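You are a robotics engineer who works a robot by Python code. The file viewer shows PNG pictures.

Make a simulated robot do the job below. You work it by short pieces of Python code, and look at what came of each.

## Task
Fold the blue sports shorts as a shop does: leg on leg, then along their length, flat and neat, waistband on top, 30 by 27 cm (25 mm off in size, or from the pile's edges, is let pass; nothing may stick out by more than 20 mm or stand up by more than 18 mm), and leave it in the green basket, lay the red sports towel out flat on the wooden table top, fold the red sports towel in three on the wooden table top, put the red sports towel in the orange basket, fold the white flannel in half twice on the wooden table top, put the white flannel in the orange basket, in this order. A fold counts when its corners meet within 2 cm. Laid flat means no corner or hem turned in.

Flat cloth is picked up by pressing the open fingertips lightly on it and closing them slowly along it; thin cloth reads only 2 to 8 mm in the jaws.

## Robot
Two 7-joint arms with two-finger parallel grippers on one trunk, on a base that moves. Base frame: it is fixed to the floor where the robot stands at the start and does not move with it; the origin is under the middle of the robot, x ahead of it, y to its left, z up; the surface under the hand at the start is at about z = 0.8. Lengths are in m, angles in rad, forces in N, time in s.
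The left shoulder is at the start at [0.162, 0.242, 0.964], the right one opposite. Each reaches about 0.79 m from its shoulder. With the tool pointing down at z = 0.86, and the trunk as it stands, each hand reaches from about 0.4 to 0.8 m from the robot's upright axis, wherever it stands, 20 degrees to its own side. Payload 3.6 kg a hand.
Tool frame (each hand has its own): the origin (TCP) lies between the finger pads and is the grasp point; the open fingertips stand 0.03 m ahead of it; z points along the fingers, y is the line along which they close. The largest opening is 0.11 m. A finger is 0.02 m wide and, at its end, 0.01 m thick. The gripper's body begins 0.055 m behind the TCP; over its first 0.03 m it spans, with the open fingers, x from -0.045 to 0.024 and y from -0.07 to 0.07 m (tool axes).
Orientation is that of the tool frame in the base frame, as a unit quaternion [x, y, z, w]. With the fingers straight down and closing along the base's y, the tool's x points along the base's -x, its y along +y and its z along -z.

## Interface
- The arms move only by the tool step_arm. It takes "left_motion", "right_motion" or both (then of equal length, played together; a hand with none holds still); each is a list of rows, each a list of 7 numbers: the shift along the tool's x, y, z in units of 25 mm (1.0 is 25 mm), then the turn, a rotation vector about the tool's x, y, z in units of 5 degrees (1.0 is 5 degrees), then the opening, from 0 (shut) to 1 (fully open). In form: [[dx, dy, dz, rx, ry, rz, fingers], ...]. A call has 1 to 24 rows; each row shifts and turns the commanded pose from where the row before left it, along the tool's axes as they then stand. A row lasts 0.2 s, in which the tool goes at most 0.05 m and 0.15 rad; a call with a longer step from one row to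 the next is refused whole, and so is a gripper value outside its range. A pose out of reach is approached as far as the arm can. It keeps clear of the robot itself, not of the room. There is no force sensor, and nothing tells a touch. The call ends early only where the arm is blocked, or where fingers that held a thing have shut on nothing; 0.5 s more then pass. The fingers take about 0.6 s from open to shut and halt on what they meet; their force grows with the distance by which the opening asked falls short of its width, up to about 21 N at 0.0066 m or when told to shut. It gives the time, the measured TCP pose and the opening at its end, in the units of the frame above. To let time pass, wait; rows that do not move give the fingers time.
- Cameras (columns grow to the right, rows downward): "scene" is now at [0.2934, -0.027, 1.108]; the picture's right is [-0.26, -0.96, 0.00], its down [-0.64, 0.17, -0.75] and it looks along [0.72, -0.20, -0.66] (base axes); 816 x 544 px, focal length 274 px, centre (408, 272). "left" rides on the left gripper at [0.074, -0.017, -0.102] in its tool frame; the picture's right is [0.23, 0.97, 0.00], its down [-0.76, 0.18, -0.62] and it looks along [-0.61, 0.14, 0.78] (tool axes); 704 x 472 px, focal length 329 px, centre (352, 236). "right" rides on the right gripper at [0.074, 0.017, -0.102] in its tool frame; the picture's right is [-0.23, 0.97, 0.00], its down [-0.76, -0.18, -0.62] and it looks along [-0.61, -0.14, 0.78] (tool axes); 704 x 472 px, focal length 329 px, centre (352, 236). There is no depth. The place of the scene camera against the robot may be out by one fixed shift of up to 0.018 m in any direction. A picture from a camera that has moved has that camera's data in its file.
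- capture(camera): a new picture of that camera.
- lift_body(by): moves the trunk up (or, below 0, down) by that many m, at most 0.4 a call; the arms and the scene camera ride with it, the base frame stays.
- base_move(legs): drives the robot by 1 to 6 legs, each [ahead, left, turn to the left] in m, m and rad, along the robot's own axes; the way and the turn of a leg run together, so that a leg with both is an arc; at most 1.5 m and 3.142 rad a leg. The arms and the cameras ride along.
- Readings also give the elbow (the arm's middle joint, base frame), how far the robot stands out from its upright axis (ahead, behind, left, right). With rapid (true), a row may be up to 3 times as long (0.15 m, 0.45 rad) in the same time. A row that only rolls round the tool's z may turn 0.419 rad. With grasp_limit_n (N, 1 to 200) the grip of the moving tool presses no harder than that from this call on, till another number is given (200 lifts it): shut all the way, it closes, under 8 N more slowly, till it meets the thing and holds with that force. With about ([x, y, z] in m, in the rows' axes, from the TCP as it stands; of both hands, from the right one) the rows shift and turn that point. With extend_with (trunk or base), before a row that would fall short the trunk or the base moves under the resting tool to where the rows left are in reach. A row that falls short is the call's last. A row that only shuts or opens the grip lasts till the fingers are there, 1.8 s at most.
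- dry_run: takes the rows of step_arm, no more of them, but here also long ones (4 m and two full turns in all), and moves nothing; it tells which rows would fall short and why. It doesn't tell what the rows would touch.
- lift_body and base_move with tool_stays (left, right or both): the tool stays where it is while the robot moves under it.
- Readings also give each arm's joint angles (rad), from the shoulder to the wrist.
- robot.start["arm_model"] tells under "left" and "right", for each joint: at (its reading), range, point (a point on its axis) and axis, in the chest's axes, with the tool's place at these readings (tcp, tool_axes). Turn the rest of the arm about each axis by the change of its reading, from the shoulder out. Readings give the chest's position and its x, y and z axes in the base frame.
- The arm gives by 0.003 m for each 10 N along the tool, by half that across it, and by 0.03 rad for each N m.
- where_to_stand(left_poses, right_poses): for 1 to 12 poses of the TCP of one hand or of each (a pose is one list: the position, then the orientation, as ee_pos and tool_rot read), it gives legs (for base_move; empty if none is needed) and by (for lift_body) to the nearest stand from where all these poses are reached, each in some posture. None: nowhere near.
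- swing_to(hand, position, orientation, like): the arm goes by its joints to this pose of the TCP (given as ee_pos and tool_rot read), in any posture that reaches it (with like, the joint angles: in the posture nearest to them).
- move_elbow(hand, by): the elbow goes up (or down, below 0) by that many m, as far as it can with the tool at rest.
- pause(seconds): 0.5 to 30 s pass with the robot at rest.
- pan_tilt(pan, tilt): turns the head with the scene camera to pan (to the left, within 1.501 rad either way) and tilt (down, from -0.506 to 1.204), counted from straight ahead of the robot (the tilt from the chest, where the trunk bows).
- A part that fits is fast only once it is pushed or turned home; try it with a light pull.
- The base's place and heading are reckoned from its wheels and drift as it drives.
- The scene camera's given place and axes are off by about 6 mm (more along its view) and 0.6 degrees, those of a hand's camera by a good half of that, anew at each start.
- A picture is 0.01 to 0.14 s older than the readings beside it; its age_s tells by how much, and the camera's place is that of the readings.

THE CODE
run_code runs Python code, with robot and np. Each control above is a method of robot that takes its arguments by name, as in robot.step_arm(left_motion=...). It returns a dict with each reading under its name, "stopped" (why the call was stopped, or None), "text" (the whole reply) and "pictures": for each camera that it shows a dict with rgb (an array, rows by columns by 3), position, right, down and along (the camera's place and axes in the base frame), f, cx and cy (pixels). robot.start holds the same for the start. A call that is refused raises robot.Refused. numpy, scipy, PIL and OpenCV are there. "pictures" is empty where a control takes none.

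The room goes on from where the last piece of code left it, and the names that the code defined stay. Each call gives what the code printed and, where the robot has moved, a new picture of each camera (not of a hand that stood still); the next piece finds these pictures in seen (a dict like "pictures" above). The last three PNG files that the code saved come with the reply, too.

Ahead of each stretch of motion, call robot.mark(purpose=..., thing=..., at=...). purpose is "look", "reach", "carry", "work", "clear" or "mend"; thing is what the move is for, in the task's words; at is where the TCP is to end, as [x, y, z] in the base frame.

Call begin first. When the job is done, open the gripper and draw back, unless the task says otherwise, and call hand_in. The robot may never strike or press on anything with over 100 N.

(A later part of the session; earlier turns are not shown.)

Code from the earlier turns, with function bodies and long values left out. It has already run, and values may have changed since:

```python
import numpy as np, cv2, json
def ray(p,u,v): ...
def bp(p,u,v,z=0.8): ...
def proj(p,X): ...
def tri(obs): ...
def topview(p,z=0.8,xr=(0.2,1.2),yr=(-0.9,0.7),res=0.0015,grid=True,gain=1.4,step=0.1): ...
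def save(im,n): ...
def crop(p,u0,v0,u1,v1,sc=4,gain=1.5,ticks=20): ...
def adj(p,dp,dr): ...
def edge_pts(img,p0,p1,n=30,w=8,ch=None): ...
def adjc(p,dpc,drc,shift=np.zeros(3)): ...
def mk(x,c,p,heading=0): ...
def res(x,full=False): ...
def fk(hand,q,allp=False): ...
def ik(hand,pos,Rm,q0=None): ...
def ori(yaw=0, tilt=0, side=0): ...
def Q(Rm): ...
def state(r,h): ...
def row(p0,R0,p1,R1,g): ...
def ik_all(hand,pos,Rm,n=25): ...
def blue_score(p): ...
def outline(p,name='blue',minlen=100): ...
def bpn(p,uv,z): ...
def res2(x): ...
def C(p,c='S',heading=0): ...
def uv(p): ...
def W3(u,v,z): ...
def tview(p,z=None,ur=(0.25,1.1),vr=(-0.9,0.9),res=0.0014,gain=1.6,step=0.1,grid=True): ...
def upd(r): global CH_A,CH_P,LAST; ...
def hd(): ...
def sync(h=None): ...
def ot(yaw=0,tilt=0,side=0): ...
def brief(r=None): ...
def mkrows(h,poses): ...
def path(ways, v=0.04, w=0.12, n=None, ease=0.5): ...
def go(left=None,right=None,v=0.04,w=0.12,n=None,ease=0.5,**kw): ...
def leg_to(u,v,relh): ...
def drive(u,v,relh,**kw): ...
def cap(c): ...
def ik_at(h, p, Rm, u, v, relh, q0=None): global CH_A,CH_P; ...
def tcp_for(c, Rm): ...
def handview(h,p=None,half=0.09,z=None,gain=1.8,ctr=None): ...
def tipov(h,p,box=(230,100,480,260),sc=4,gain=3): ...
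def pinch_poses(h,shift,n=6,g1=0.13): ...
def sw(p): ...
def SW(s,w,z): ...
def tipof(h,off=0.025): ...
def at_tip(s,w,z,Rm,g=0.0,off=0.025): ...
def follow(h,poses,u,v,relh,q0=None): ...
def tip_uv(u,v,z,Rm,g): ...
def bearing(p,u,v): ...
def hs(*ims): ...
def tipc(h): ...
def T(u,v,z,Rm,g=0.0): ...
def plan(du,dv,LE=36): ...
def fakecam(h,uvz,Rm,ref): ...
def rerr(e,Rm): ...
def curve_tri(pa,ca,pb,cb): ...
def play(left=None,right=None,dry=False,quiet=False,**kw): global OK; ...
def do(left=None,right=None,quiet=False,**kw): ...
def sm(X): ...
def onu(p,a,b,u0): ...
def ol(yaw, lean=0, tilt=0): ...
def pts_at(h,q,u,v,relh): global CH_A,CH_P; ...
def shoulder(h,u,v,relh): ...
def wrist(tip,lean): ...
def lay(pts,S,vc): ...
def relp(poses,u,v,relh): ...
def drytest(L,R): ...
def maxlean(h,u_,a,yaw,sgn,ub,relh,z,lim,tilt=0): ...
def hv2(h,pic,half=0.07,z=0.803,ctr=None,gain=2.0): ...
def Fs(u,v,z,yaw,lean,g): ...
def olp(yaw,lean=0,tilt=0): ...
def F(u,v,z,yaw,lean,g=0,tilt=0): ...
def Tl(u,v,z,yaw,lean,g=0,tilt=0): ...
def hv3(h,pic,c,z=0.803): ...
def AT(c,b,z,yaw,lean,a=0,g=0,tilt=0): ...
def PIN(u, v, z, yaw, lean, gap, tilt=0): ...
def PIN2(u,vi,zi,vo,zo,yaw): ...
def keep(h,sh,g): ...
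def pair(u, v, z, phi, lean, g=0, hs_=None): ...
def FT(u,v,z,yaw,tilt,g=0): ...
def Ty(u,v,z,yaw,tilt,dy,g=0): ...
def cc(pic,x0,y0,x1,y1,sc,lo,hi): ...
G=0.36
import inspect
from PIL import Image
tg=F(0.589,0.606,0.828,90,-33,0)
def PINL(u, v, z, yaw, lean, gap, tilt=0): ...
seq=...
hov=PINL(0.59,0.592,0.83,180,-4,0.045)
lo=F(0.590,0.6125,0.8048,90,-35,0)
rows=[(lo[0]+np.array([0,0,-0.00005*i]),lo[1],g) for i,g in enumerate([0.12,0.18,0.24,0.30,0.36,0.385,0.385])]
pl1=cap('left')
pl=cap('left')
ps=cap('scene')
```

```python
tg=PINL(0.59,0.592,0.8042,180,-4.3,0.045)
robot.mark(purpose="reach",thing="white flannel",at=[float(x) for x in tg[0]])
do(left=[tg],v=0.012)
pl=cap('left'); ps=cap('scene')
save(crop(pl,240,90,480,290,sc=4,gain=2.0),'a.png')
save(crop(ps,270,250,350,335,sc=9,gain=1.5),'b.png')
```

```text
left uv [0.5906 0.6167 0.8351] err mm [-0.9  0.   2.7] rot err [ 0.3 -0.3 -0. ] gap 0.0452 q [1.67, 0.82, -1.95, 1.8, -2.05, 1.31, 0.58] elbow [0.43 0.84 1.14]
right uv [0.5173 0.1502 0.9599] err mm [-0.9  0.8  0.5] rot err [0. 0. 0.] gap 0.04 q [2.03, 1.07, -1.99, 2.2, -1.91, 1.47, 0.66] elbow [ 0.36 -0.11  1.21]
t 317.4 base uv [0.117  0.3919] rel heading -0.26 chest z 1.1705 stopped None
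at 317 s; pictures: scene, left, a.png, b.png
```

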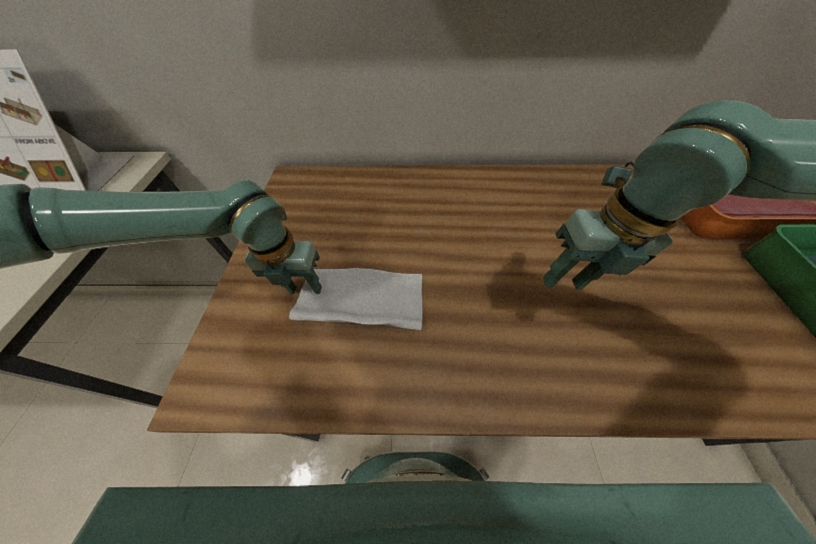

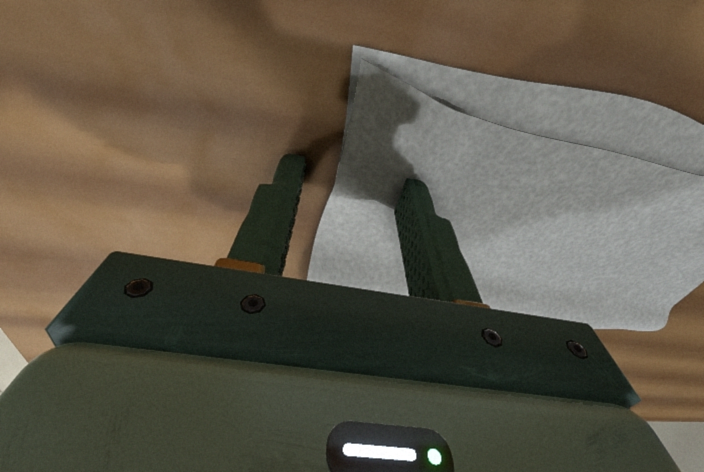

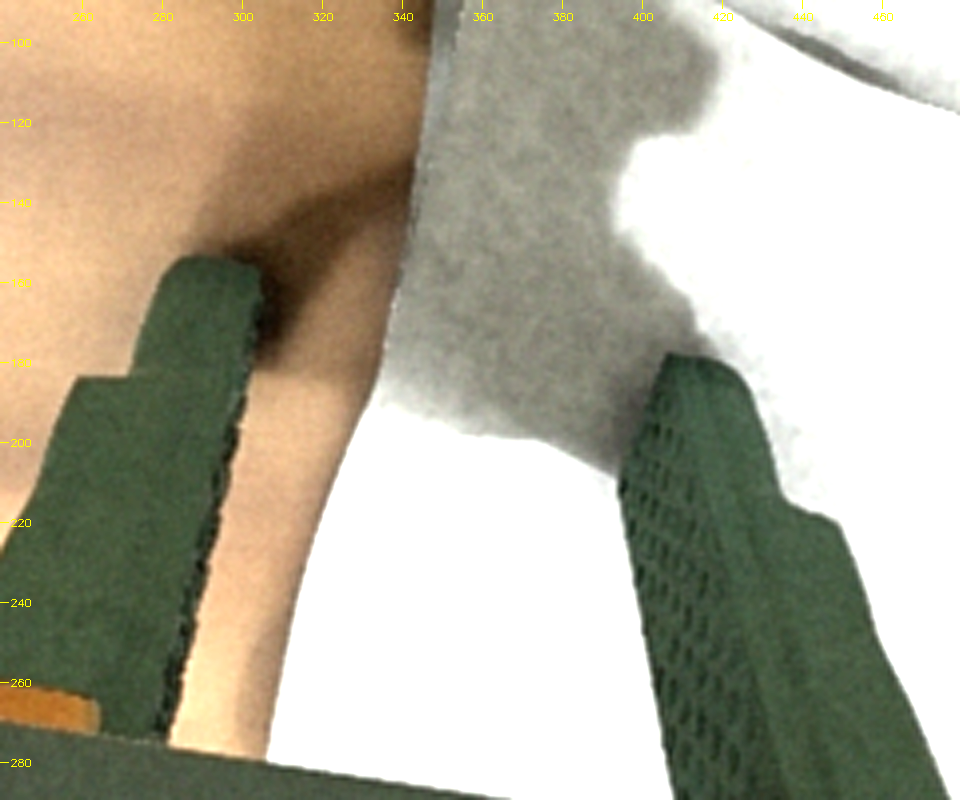

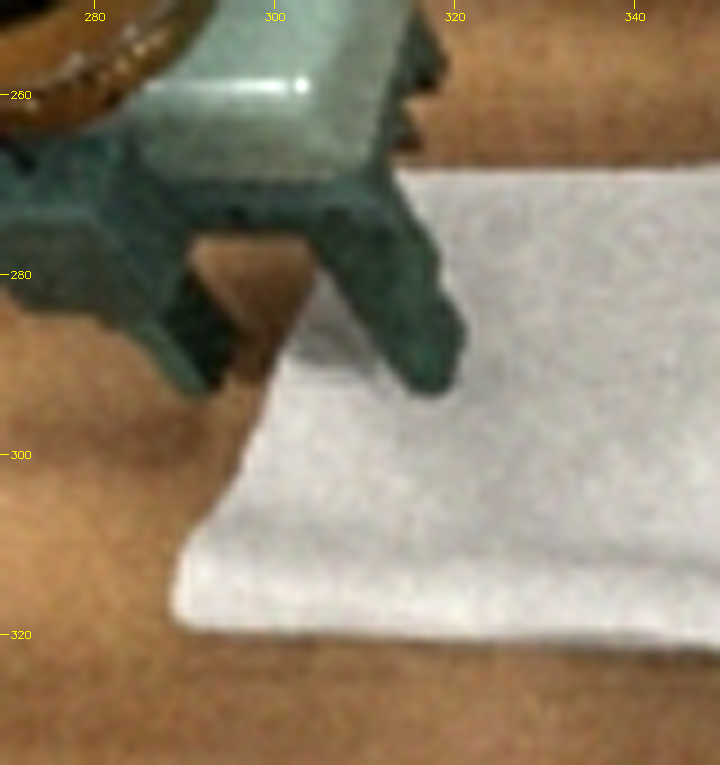

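```python
def lean_for(gap): return -min(10.0,np.degrees(np.arcsin(min(1,0.0035/gap))))
gaps=[0.041,0.037,0.033,0.029,0.025,0.021]
rows=[PINL(0.59,0.592,0.8045,180,lean_for(g),g) for g in gaps]
play(left=rows)
pl=cap('left'); ps=cap('scene')
save(crop(pl,240,60,480,290,sc=4,gain=1.5),'a.png')
save(crop(ps,270,250,350,335,sc=9,gain=1.5),'b.png')
```

```text
left uv [0.5911 0.611  0.8357] err mm [0.2 3.7 3.4] rot err [ 0.7 -0.5  0.4] gap 0.0204 q [1.63, 0.85, -1.9, 1.79, -1.99, 1.26, 0.55] elbow [0.42 0.85 1.14]
right uv [0.5176 0.1508 0.9599] err mm [-0.6  1.5  0.5] rot err [0. 0. 0.] gap 0.04 q [2.03, 1.07, -1.99, 2.2, -1.91, 1.47, 0.66] elbow [ 0.36 -0.11  1.21]
t 319.0 base uv [0.1171 0.3919] rel heading -0.26 chest z 1.1705 stopped None
at 319 s; pictures: scene, left, a.png, b.png
```

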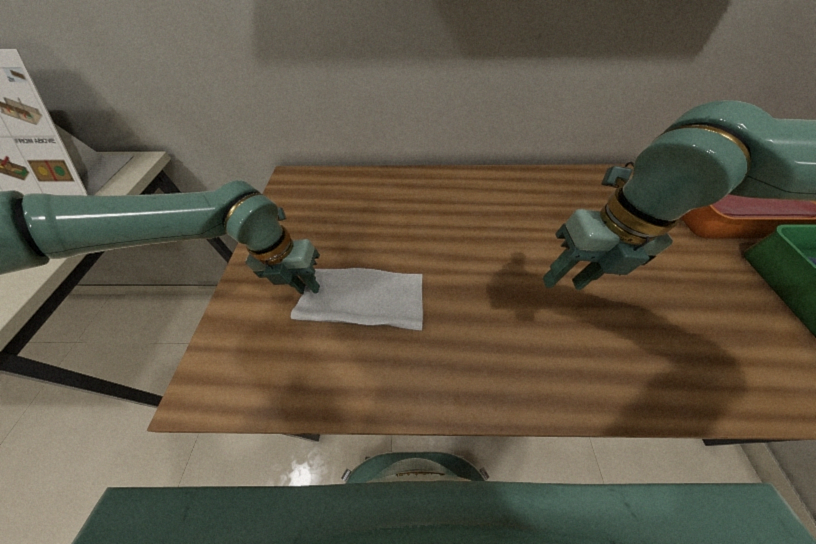

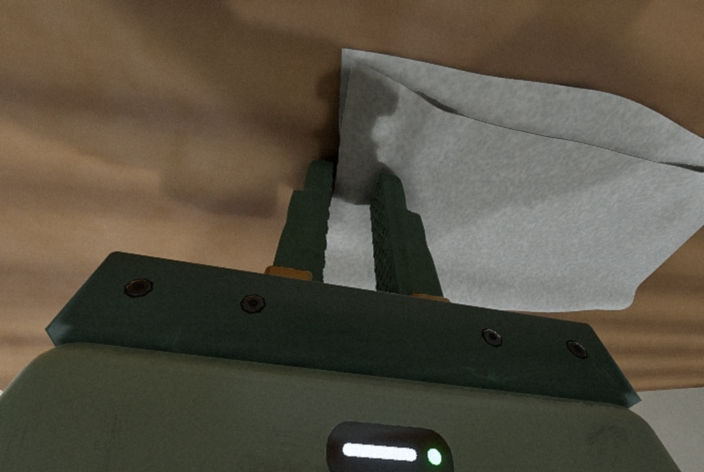

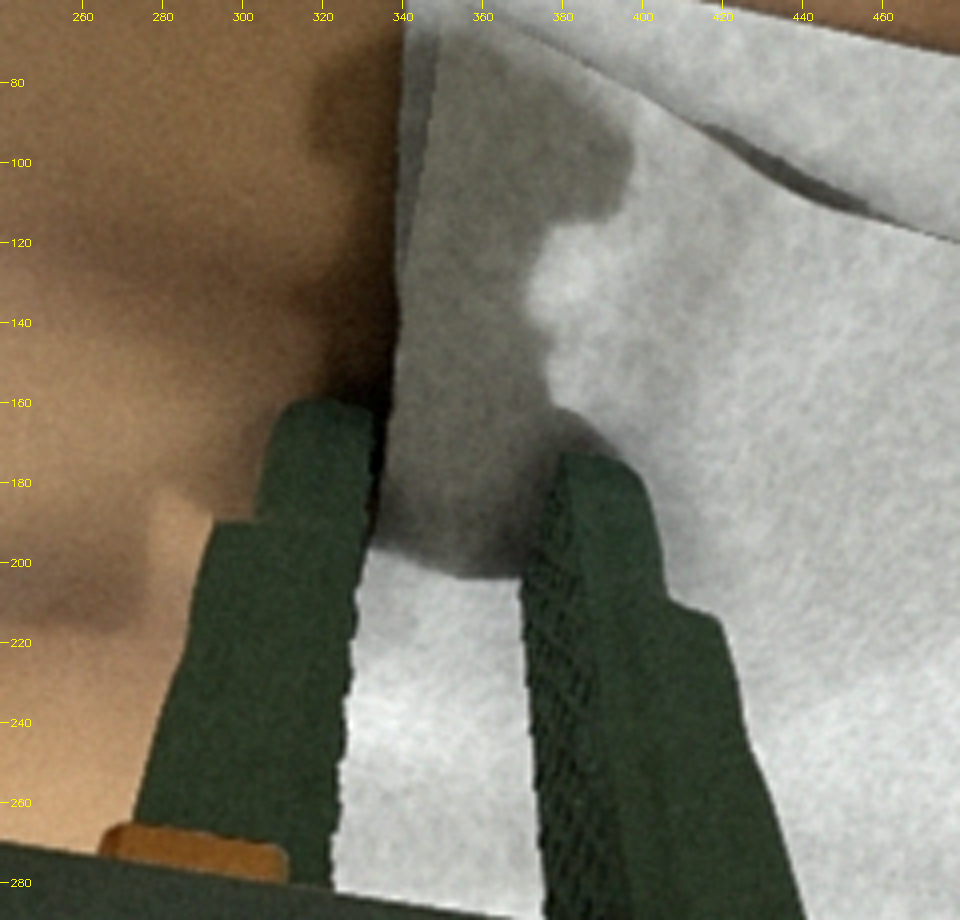

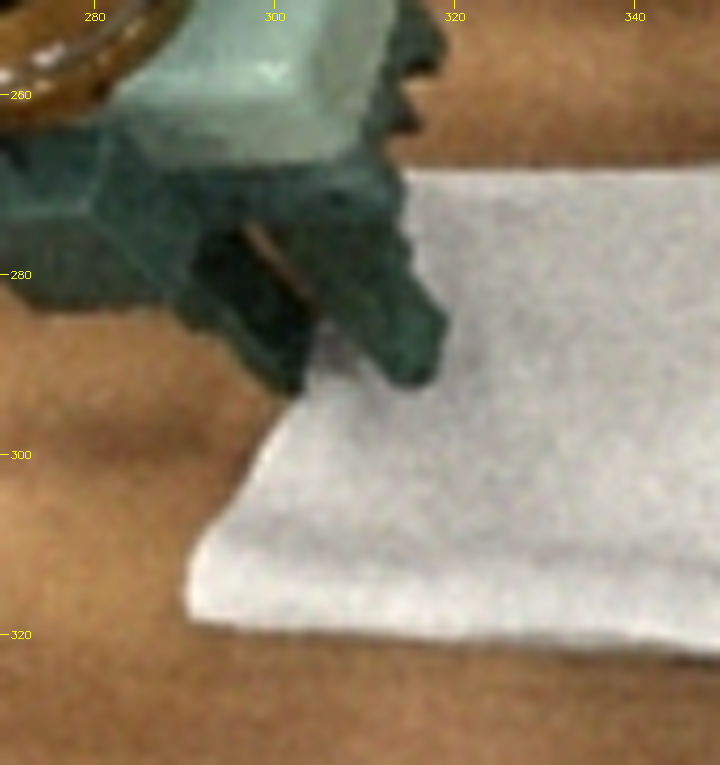

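```python
def lean2(gap,d=0.0018): return -min(8.0,np.degrees(np.arcsin(min(1,d/(gap+0.004)))))
rows=[PIN(0.59,0.6160,0.8030,180,-8.5,0.026),PIN(0.59,0.6165,0.8028,180,-6.5,0.032),PIN(0.59,0.6165,0.8020,180,-4.5,0.032),PIN(0.59,0.6165,0.8008,180,lean2(0.032),0.032)]
play(left=rows)
def fing(h):
    r=robot.dry_run
    st=state if isinstance(state,dict) else None
    return st
print(type(state))
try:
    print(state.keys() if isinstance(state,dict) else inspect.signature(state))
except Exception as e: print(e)
print(tipc('left'))
pl=cap('left'); ps=cap('scene')
save(crop(pl,240,60,480,290,sc=4,gain=1.5),'a.png')
```

```text
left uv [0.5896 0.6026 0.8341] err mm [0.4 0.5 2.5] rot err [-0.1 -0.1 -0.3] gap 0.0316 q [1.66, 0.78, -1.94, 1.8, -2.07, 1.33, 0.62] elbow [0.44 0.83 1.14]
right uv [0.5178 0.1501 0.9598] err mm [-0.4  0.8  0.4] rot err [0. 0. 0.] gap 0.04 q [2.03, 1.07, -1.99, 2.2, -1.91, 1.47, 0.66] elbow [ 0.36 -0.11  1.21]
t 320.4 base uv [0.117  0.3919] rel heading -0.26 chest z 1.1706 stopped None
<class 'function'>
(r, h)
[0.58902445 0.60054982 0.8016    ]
at 320 s; pictures: scene, left, a.png
```

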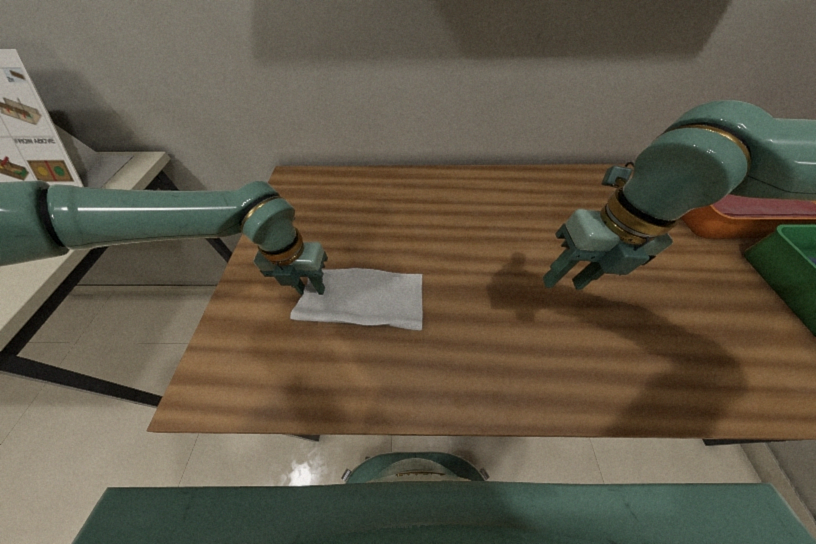

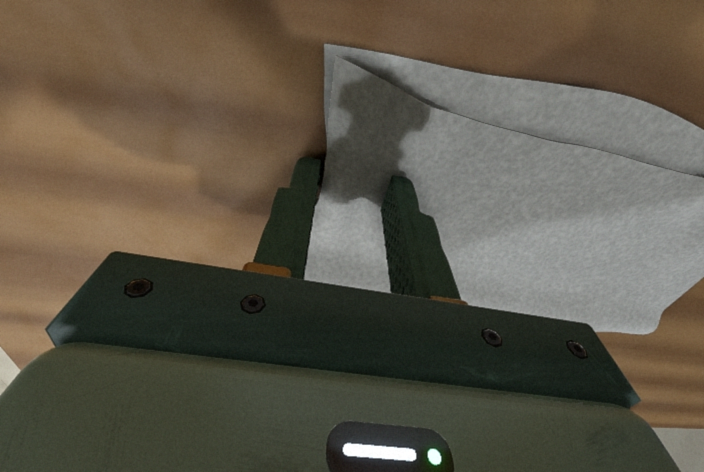

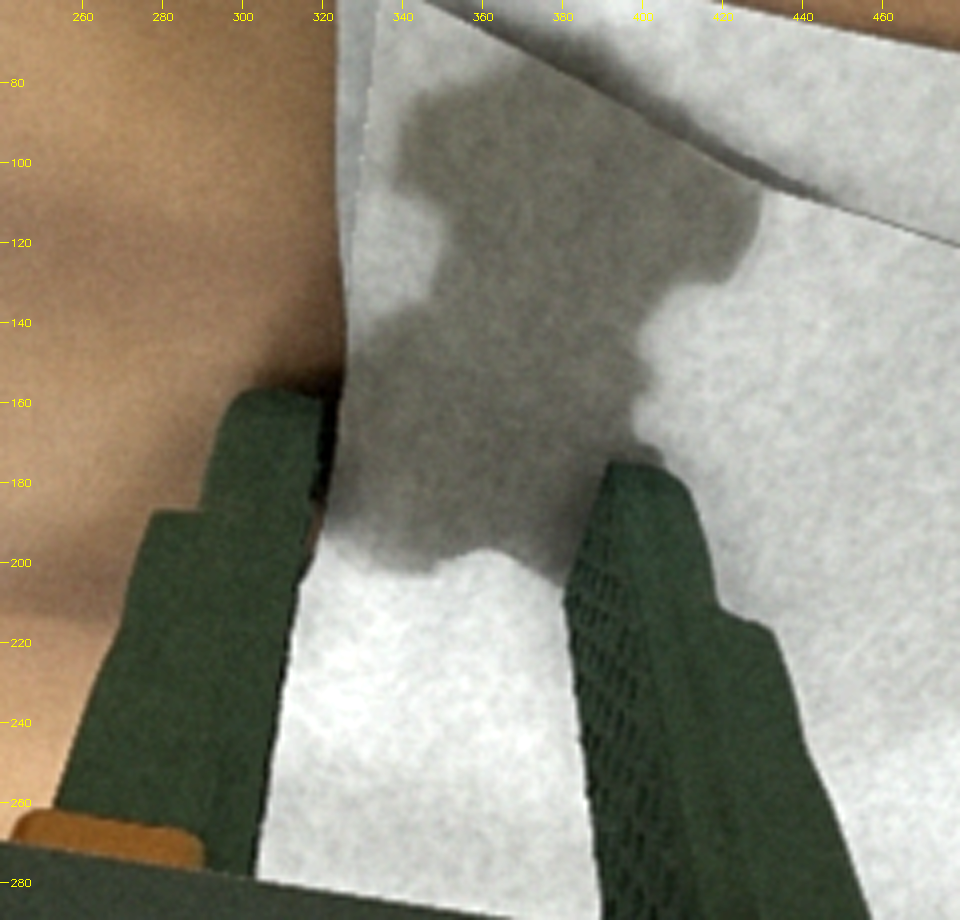

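```python
gaps=[0.0285,0.025,0.0215,0.018,0.0145]
rows=[PINL(0.588,0.5846,0.8024,180,lean2(g,0.0014),g) for g in gaps]
play(left=rows)
pl=cap('left'); ps=cap('scene')
save(crop(pl,240,40,480,290,sc=4,gain=1.5),'a.png')
save(crop(ps,270,250,350,335,sc=9,gain=1.5),'b.png')
```

```text
left uv [0.5881 0.5943 0.8343] err mm [-0.4  0.3  2.5] rot err [-0.  -0.2  0.1] gap 0.0132 q [1.65, 0.77, -1.93, 1.81, -2.07, 1.32, 0.64] elbow [0.44 0.83 1.14]
right uv [0.5177 0.1502 0.9598] err mm [-0.5  0.9  0.4] rot err [0. 0. 0.] gap 0.04 q [2.03, 1.07, -1.99, 2.2, -1.91, 1.47, 0.66] elbow [ 0.36 -0.11  1.21]
t 321.8 base uv [0.117  0.3919] rel heading -0.26 chest z 1.1706 stopped None
at 322 s; pictures: scene, left, a.png, b.png
```

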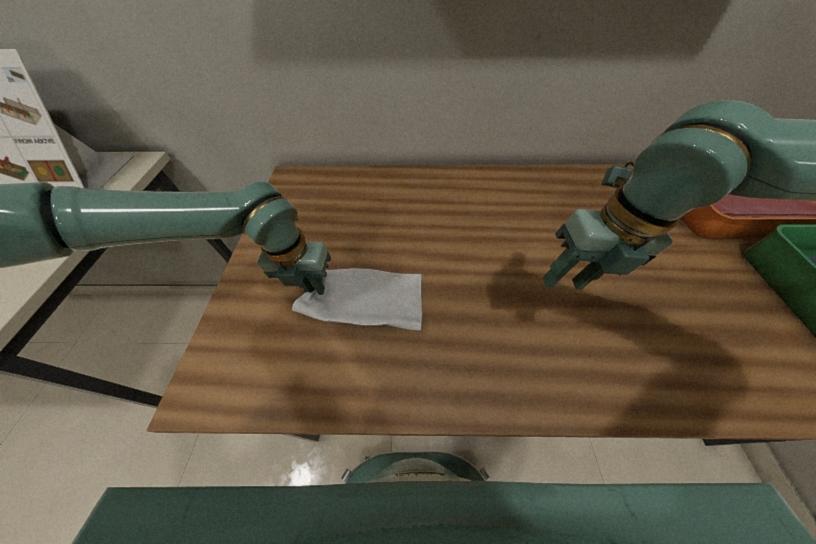

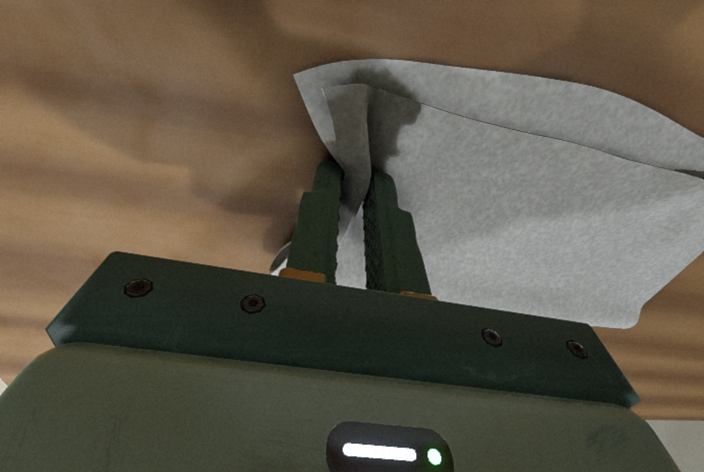

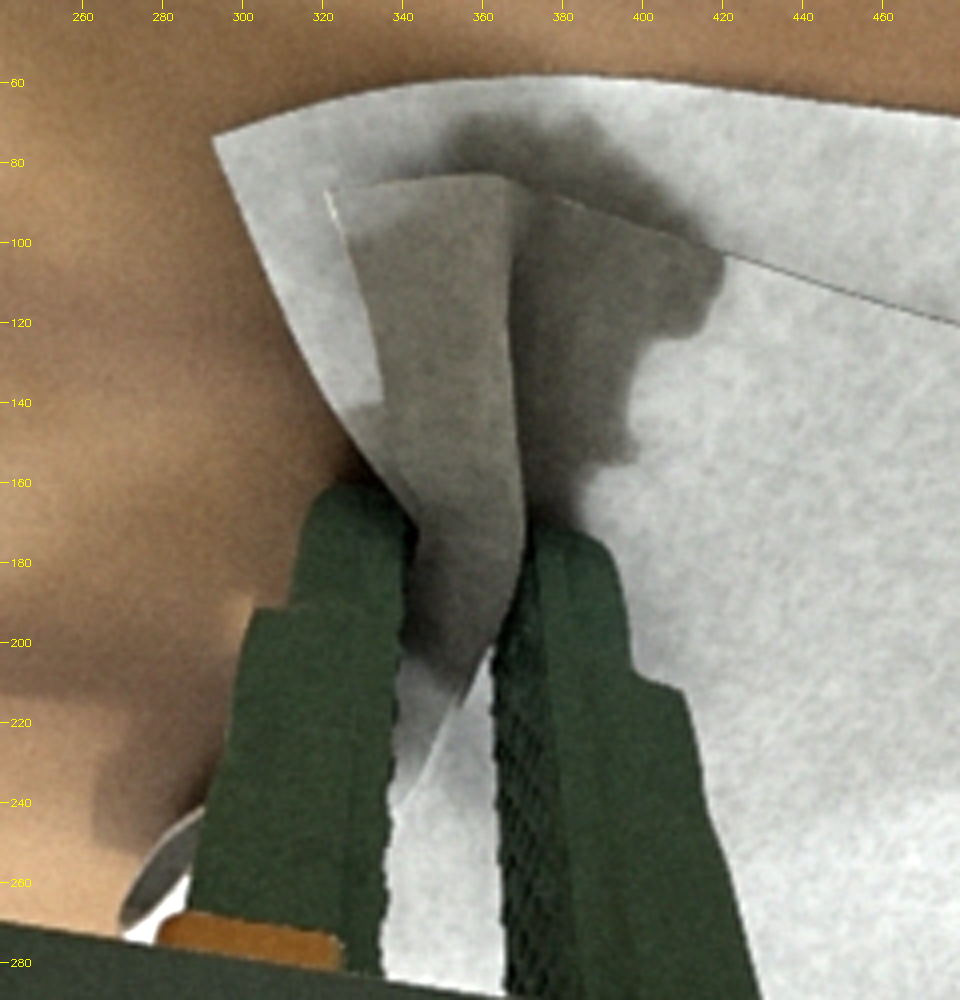

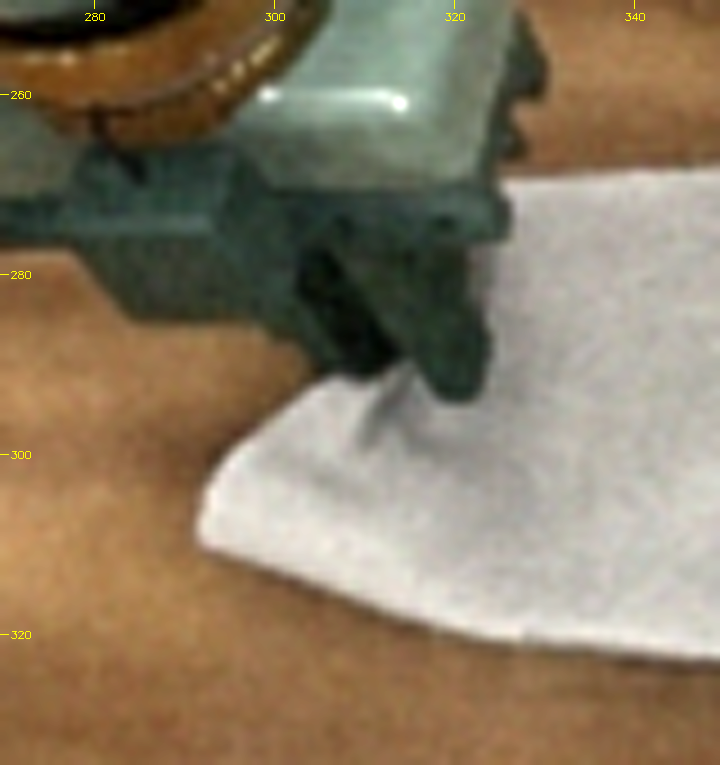

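```python
p1=PINL(0.588,0.5846,0.8024,180,-4.5,0.009); p2=PINL(0.588,0.5846,0.8024,180,-4.5,0.005)
play(left=[(p1[0],p1[1],0.0),(p2[0],p2[1],0.0),(p2[0],p2[1],0.0)])
pl0=cap('left')
tg=Tl(0.587,0.578,0.835,180,-6)
robot.mark(purpose="work",thing="white flannel",at=[float(x) for x in tg[0]])
do(left=[tg],v=0.012)
pl=cap('left'); ps=cap('scene')
save(crop(pl0,240,40,480,290,sc=3,gain=1.5),'a0.png')
save(crop(pl,240,40,480,290,sc=3,gain=1.5),'a.png')
save(crop(ps,270,250,370,335,sc=8,gain=1.5),'b.png')
```

```text
left uv [0.588  0.5897 0.8346] err mm [-0.3  0.3  2.5] rot err [ 0.1 -0.3  0.1] gap 0.0086 q [1.65, 0.76, -1.93, 1.81, -2.07, 1.32, 0.65] elbow [0.44 0.83 1.14]
right uv [0.5178 0.1502 0.9598] err mm [-0.4  0.9  0.4] rot err [0. 0. 0.] gap 0.04 q [2.03, 1.07, -1.99, 2.2, -1.91, 1.47, 0.66] elbow [ 0.36 -0.11  1.21]
t 322.5 base uv [0.117  0.3919] rel heading -0.26 chest z 1.1706 stopped None
left uv [0.587  0.5812 0.8647] err mm [-0.2  0.1 -0.1] rot err [ 0.  -0.1  0.1] gap 0.0076 q [1.7, 0.78, -1.89, 1.85, -2.03, 1.36, 0.64] elbow [0.44 0.83 1.15]
right uv [0.518  0.1501 0.9598] err mm [-0.2  0.8  0.4] rot err [0. 0. 0.] gap 0.04 q [2.03, 1.07, -1.99, 2.2, -1.91, 1.47, 0.66] elbow [ 0.36 -0.11  1.21]
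t 323.6 base uv [0.117  0.3919] rel heading -0.26 chest z 1.1705 stopped None
at 324 s; pictures: scene, left, a0.png, a.png, b.png
```

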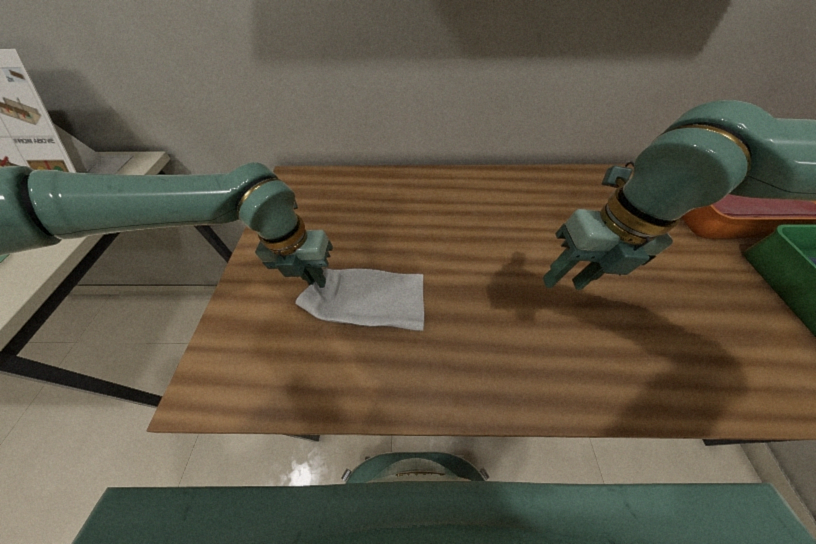

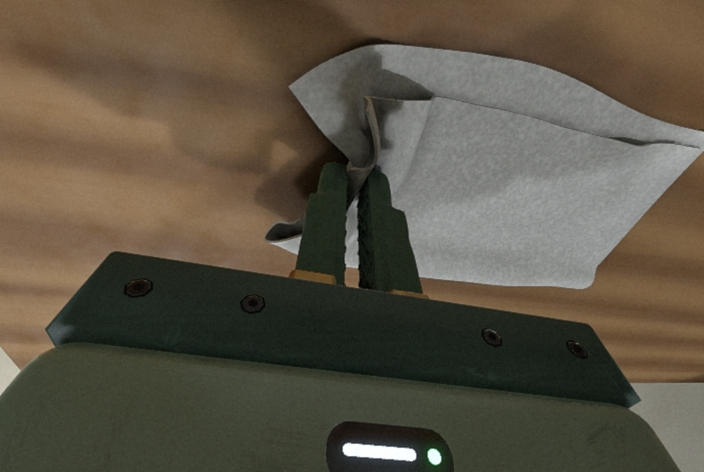

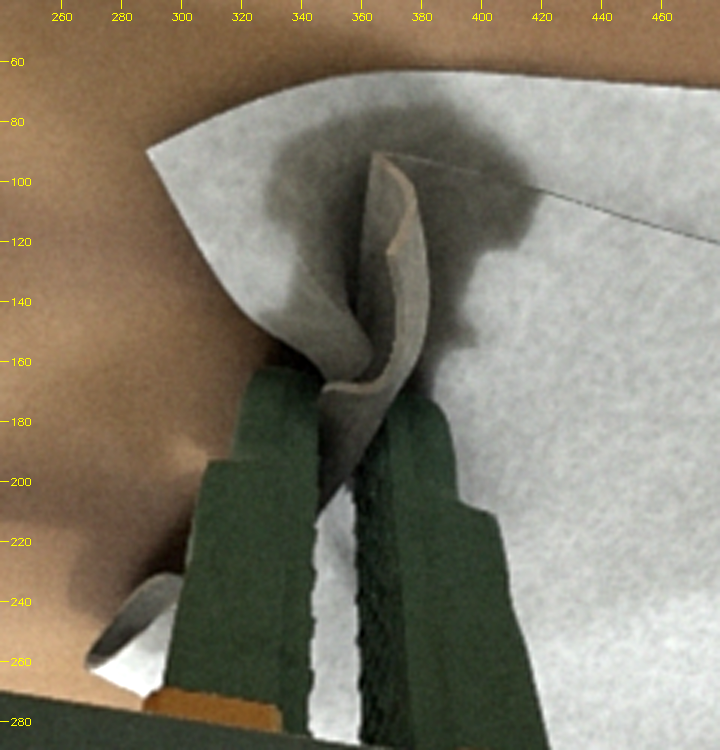

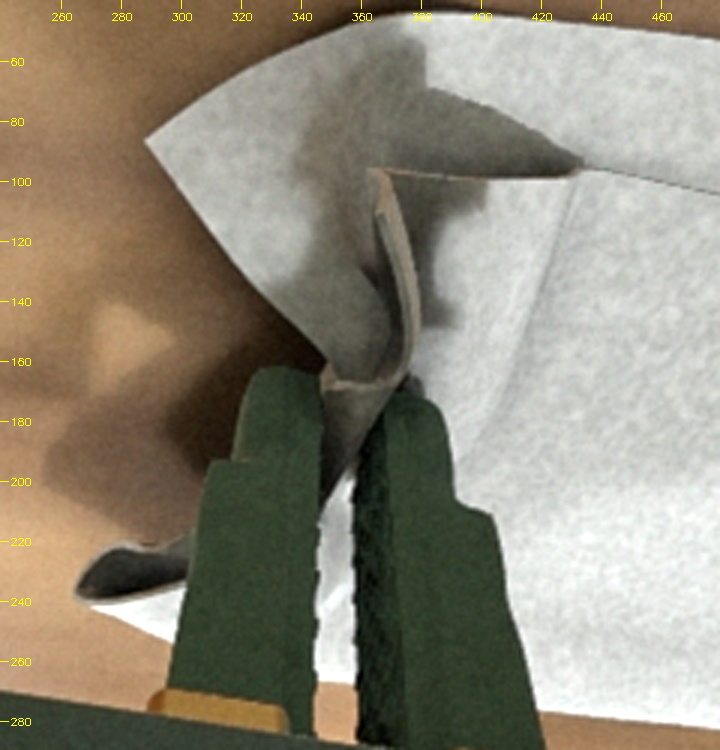

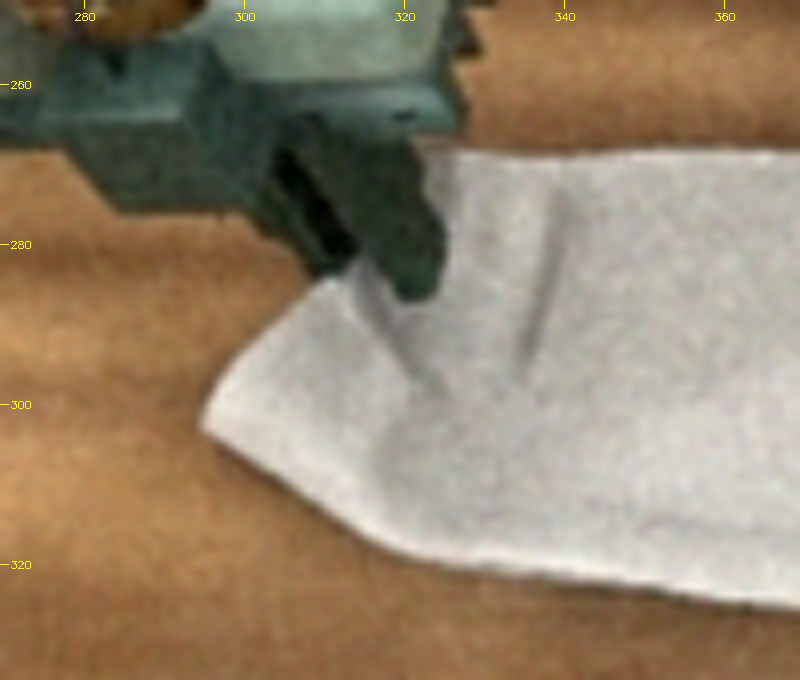

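```python
tg=Tl(0.580,0.435,0.845,180,28)
robot.mark(purpose="work",thing="white flannel",at=[float(x) for x in tg[0]])
do(left=[Tl(0.586,0.550,0.868,180,0),Tl(0.584,0.505,0.884,180,10),Tl(0.582,0.465,0.872,180,20),tg],v=0.02,w=0.09)
pl=cap('left'); ps=cap('scene')
save(crop(ps,330,240,450,345,sc=7,gain=1.4),'b.png')
save(tview(ps,0.803,(0.45,0.72),(0.3,0.7),res=0.0005,step=0.05,gain=1.3),'a.png')
```

```text
left uv [0.5787 0.421  0.8715] err mm [-0.4  0.   0. ] rot err [0.2 0.1 0.2] gap 0.008 q [1.8, -0.09, -2.1, 1.38, -2.08, 1.87, 0.78] elbow [0.5  0.58 1.18]
right uv [0.5181 0.1502 0.9597] err mm [-0.1  0.8  0.3] rot err [0. 0. 0.] gap 0.04 q [2.03, 1.07, -1.99, 2.2, -1.91, 1.47, 0.66] elbow [ 0.36 -0.11  1.21]
t 326.6 base uv [0.117  0.3919] rel heading -0.26 chest z 1.1714 stopped None
at 327 s; pictures: scene, left, b.png, a.png
```

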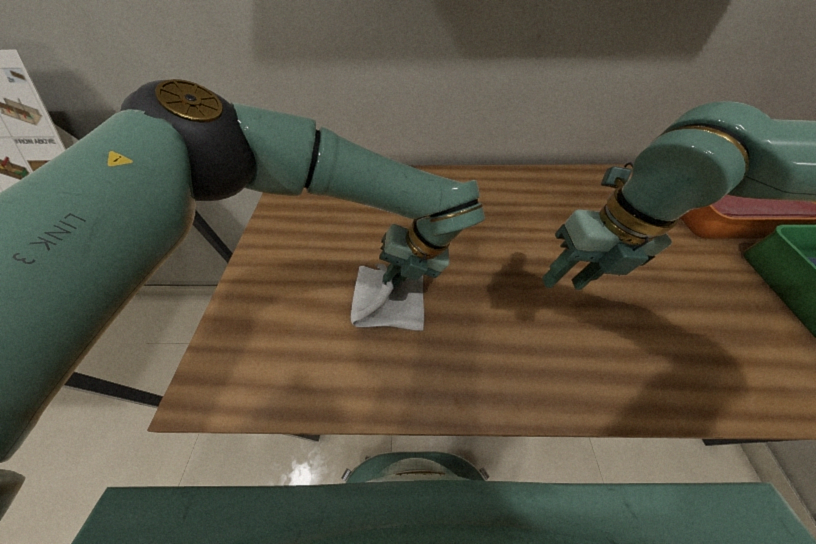

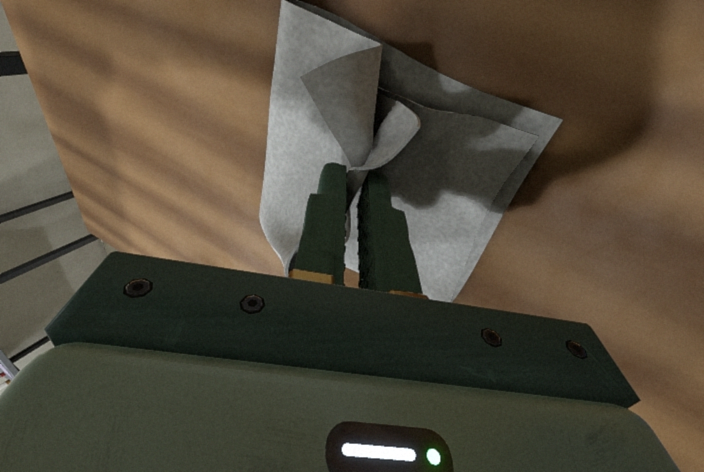

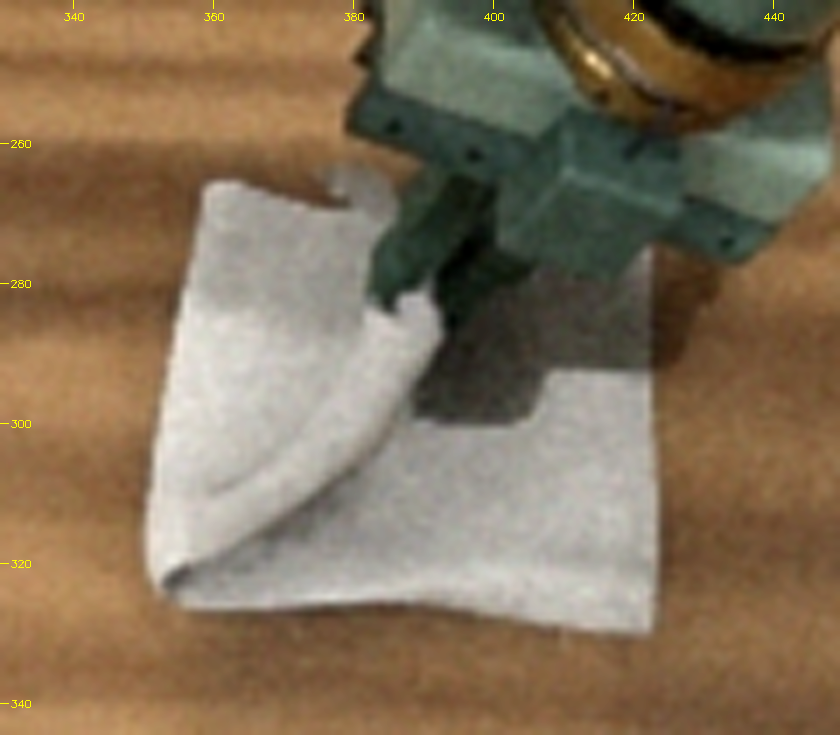

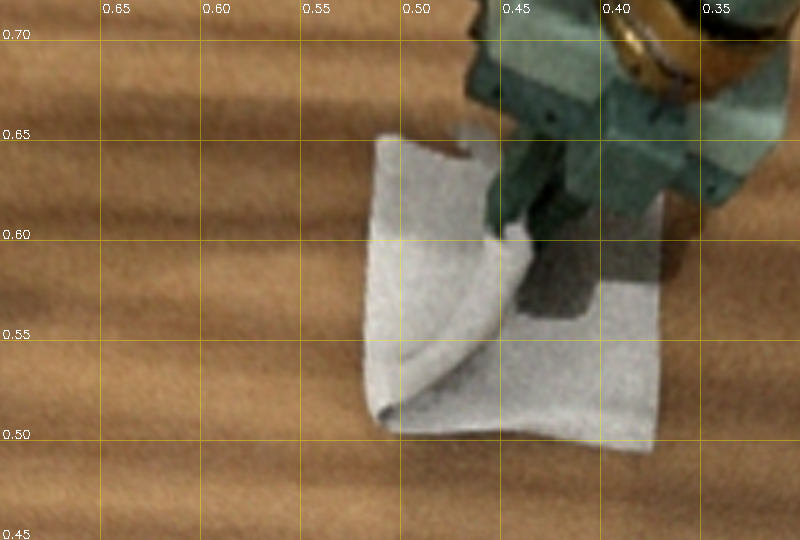

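```python
pr=cap('right')
Image.fromarray(pr['rgb']).save('r.png')
save(crop(pl,240,0,600,320,sc=3,gain=1.6),'a.png')
print('right lower corner',uv(bp(pl,562,120,0.803)),'upper',uv(bp(pl,537,138,0.805)))
for z in (0.803,0.81,0.815):
    print(z,'crease far',uv(bp(pl,281,0,z)),'crease mid',uv(bp(pl,266,130,z)),uv(bp(pl,259,210,z)),' scene',uv(bp(ps,358.5,266,z)),uv(bp(ps,351,305,z)))
print(uv(bp(ps,423,330,0.803)))
```

```text
right lower corner [0.62419917 0.3666921  0.803     ] upper [0.61512532 0.3721682  0.805     ]
0.803 crease far [0.64055864 0.51161667 0.803     ] crease mid [0.57047695 0.51918186 0.803     ] [0.50672307 0.52402376 0.803     ]  scene [0.65268412 0.51392123 0.803     ] [0.55278128 0.5201095  0.803     ]
0.81 crease far [0.64101772 0.50620713 0.81      ] crease mid [0.57390783 0.51345152 0.81      ] [0.51285741 0.5180881  0.81      ]  scene [0.64746804 0.51230296 0.81      ] [0.54896911 0.51840426 0.81      ]
0.815 crease far [0.64134564 0.50234317 0.815     ] crease mid [0.57635845 0.50935842 0.815     ] [0.51723907 0.51384834 0.815     ]  scene [0.64374228 0.51114705 0.815     ] [0.54624613 0.51718624 0.815     ]
[0.4953273 0.374144  0.803    ]
at 327 s; pictures: r.png, a.png
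```

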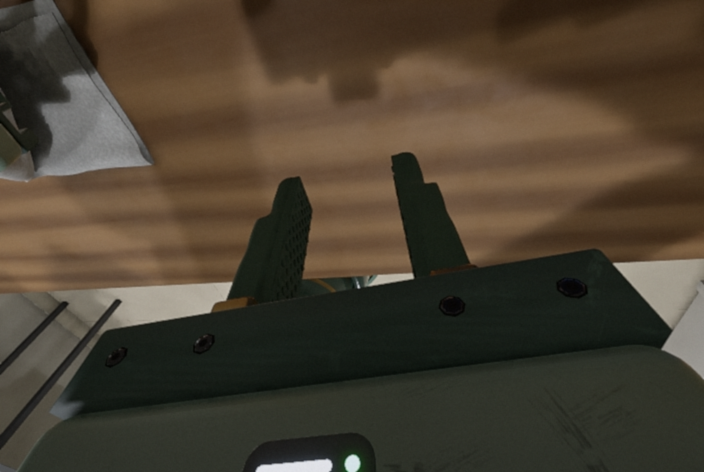

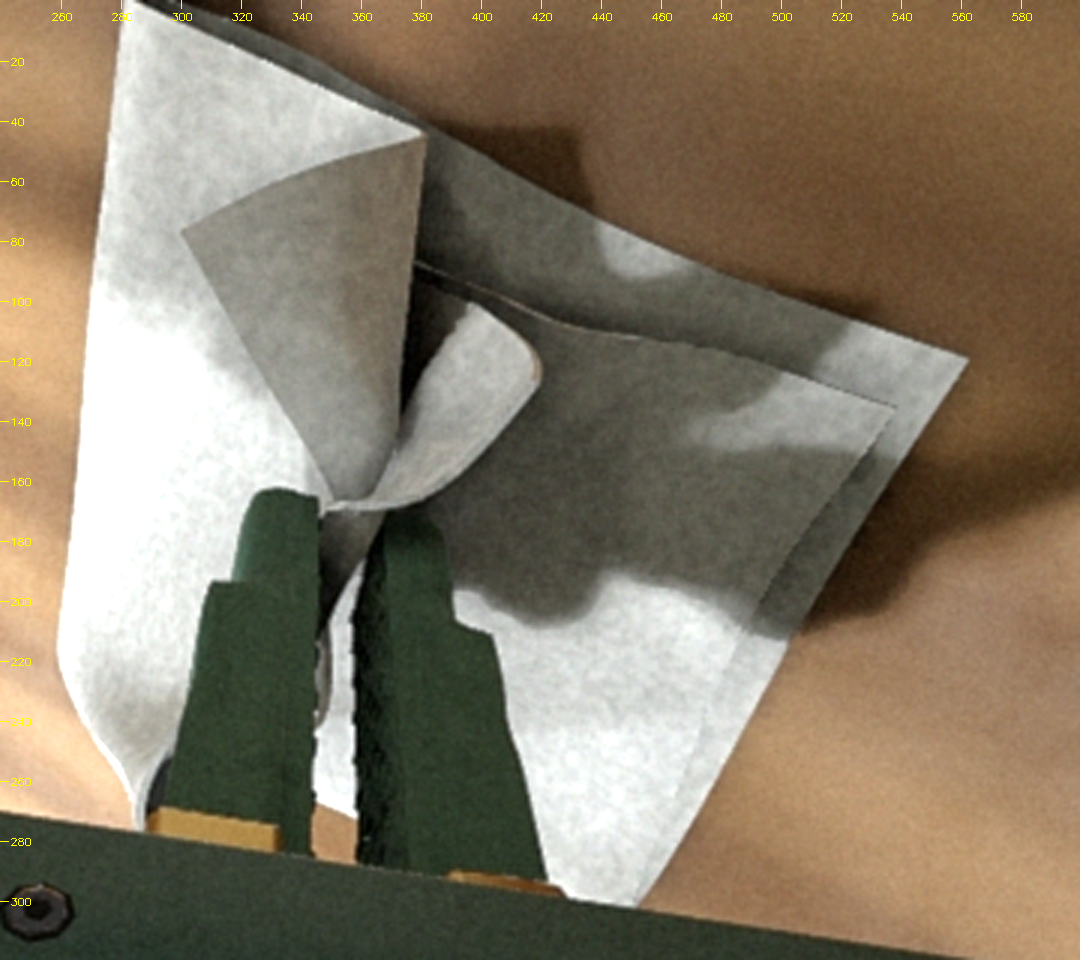

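```python
print([ (np.round(j['range'],2).tolist()) for j in (robot.start['arm_model']['left']['joints'] if isinstance(robot.start['arm_model']['left'],dict) and 'joints' in robot.start['arm_model']['left'] else [])])
print(robot.start['arm_model']['left'].keys() if isinstance(robot.start['arm_model']['left'],dict) else robot.start['arm_model']['left'])
for z in (0.82,0.83,0.84,0.85,0.86):
    X=bp(pl,300,76,z); print(z,uv(X),proj(ps,X), '| fold pt',uv(bp(pl,381,45,z)),proj(ps,bp(pl,381,45,z)))
for ln in (32,36,40,45,50):
    go(left=[Tl(0.577,0.41,0.83,180,(28+ln)/2),Tl(0.575,0.396,0.824,180,ln),Tl(0.575,0.37,0.86,180,ln-8,0.25)],dry=True); print(ln,OK)
save(crop(pr,0,0,200,220,sc=4,gain=1.6),'a.png')
```

```text
[]
dict_keys(['at', 'range', 'point', 'axis', 'slides', 'tcp', 'tool_axes'])
0.82 [0.61281097 0.48500075 0.82      ] [369.01076728 276.03562593] | fold pt [0.63492423 0.4456643  0.82      ] [387.73196606 267.36499005]
0.83 [0.61541598 0.47818307 0.83      ] [371.70556822 272.28765008] | fold pt [0.63603587 0.44150312 0.83      ] [389.33223568 264.17367844]
0.84 [0.61802099 0.47136539 0.84      ] [374.46354269 268.45181139] | fold pt [0.6371475  0.43734194 0.84      ] [390.97399022 260.8996362 ]
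0.85 [0.62062599 0.46454771 0.85      ] [377.28693848 264.52498359] | fold pt [0.63825914 0.43318076 0.85      ] [392.65886403 257.53960406]
0.86 [0.623231   0.45773003 0.86      ] [380.17811129 260.50389033] | fold pt [0.63937078 0.42901958 0.86      ] [394.38857845 254.09014926]
32 True
36 True
40 True
45 True
DRY left hand would fall short: row 4 (row 4: joint 2, 5 at its end (1 is at the shoulder); short by 0.007 m and 0.0 rad; the last pose is in reach with the trunk moved by -0.05 m; with extend_with the robot looks for a place from which the rows are in reach)
50 False
at 327 s; pictures: scene, a.png
```

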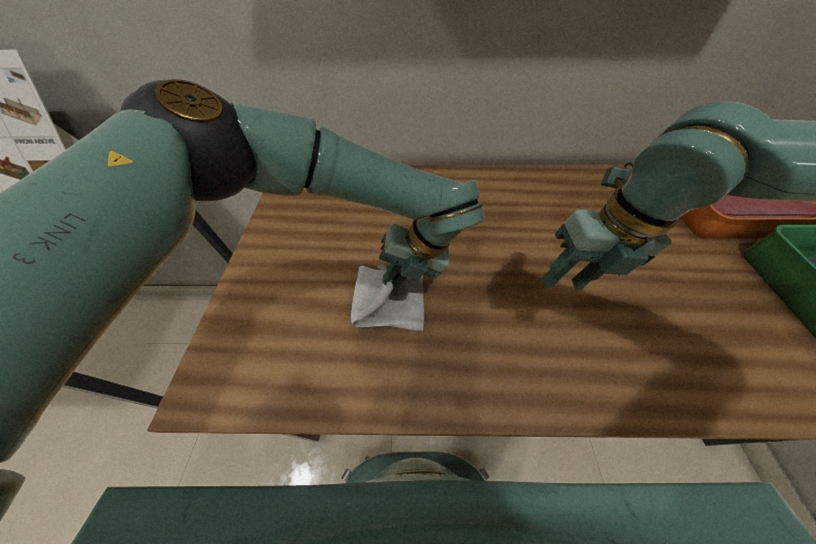

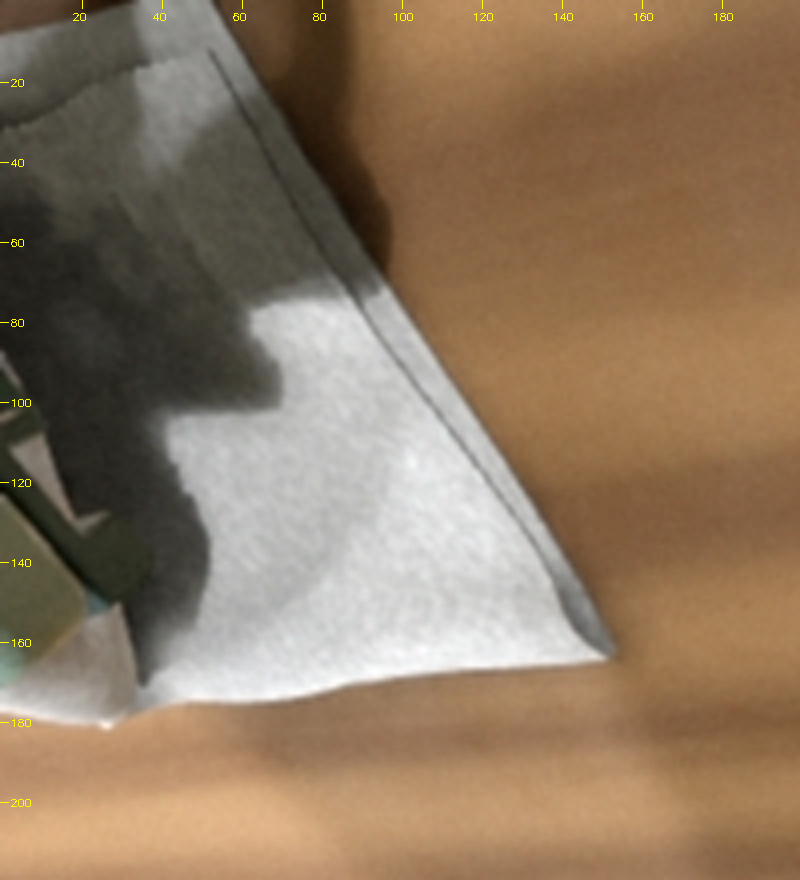

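```python
tg=Tl(0.574,0.402,0.826,180,42)
robot.mark(purpose="work",thing="white flannel",at=[float(x) for x in tg[0]])
do(left=[Tl(0.577,0.418,0.835,180,35),tg],v=0.012,w=0.07)
pl=cap('left'); ps=cap('scene'); pr=cap('right')
save(crop(ps,330,240,450,345,sc=7,gain=1.4),'b.png')
save(crop(pl,220,0,580,320,sc=3,gain=1.6),'a.png')
```

```text
left uv [0.5722 0.3818 0.8481] err mm [-0.6 -0.1 -0.2] rot err [ 0.1 -0.1  0.1] gap 0.008 q [1.68, -0.4, -2.24, 0.98, -2.17, 2.13, 0.56] elbow [0.47 0.49 1.13]
right uv [0.5182 0.1504 0.9597] err mm [-0.1  1.   0.3] rot err [0. 0. 0.] gap 0.04 q [2.03, 1.07, -1.99, 2.2, -1.91, 1.47, 0.66] elbow [ 0.36 -0.11  1.21]
t 328.1 base uv [0.117  0.3919] rel heading -0.26 chest z 1.1709 stopped None
at 328 s; pictures: scene, left, b.png, a.png
```

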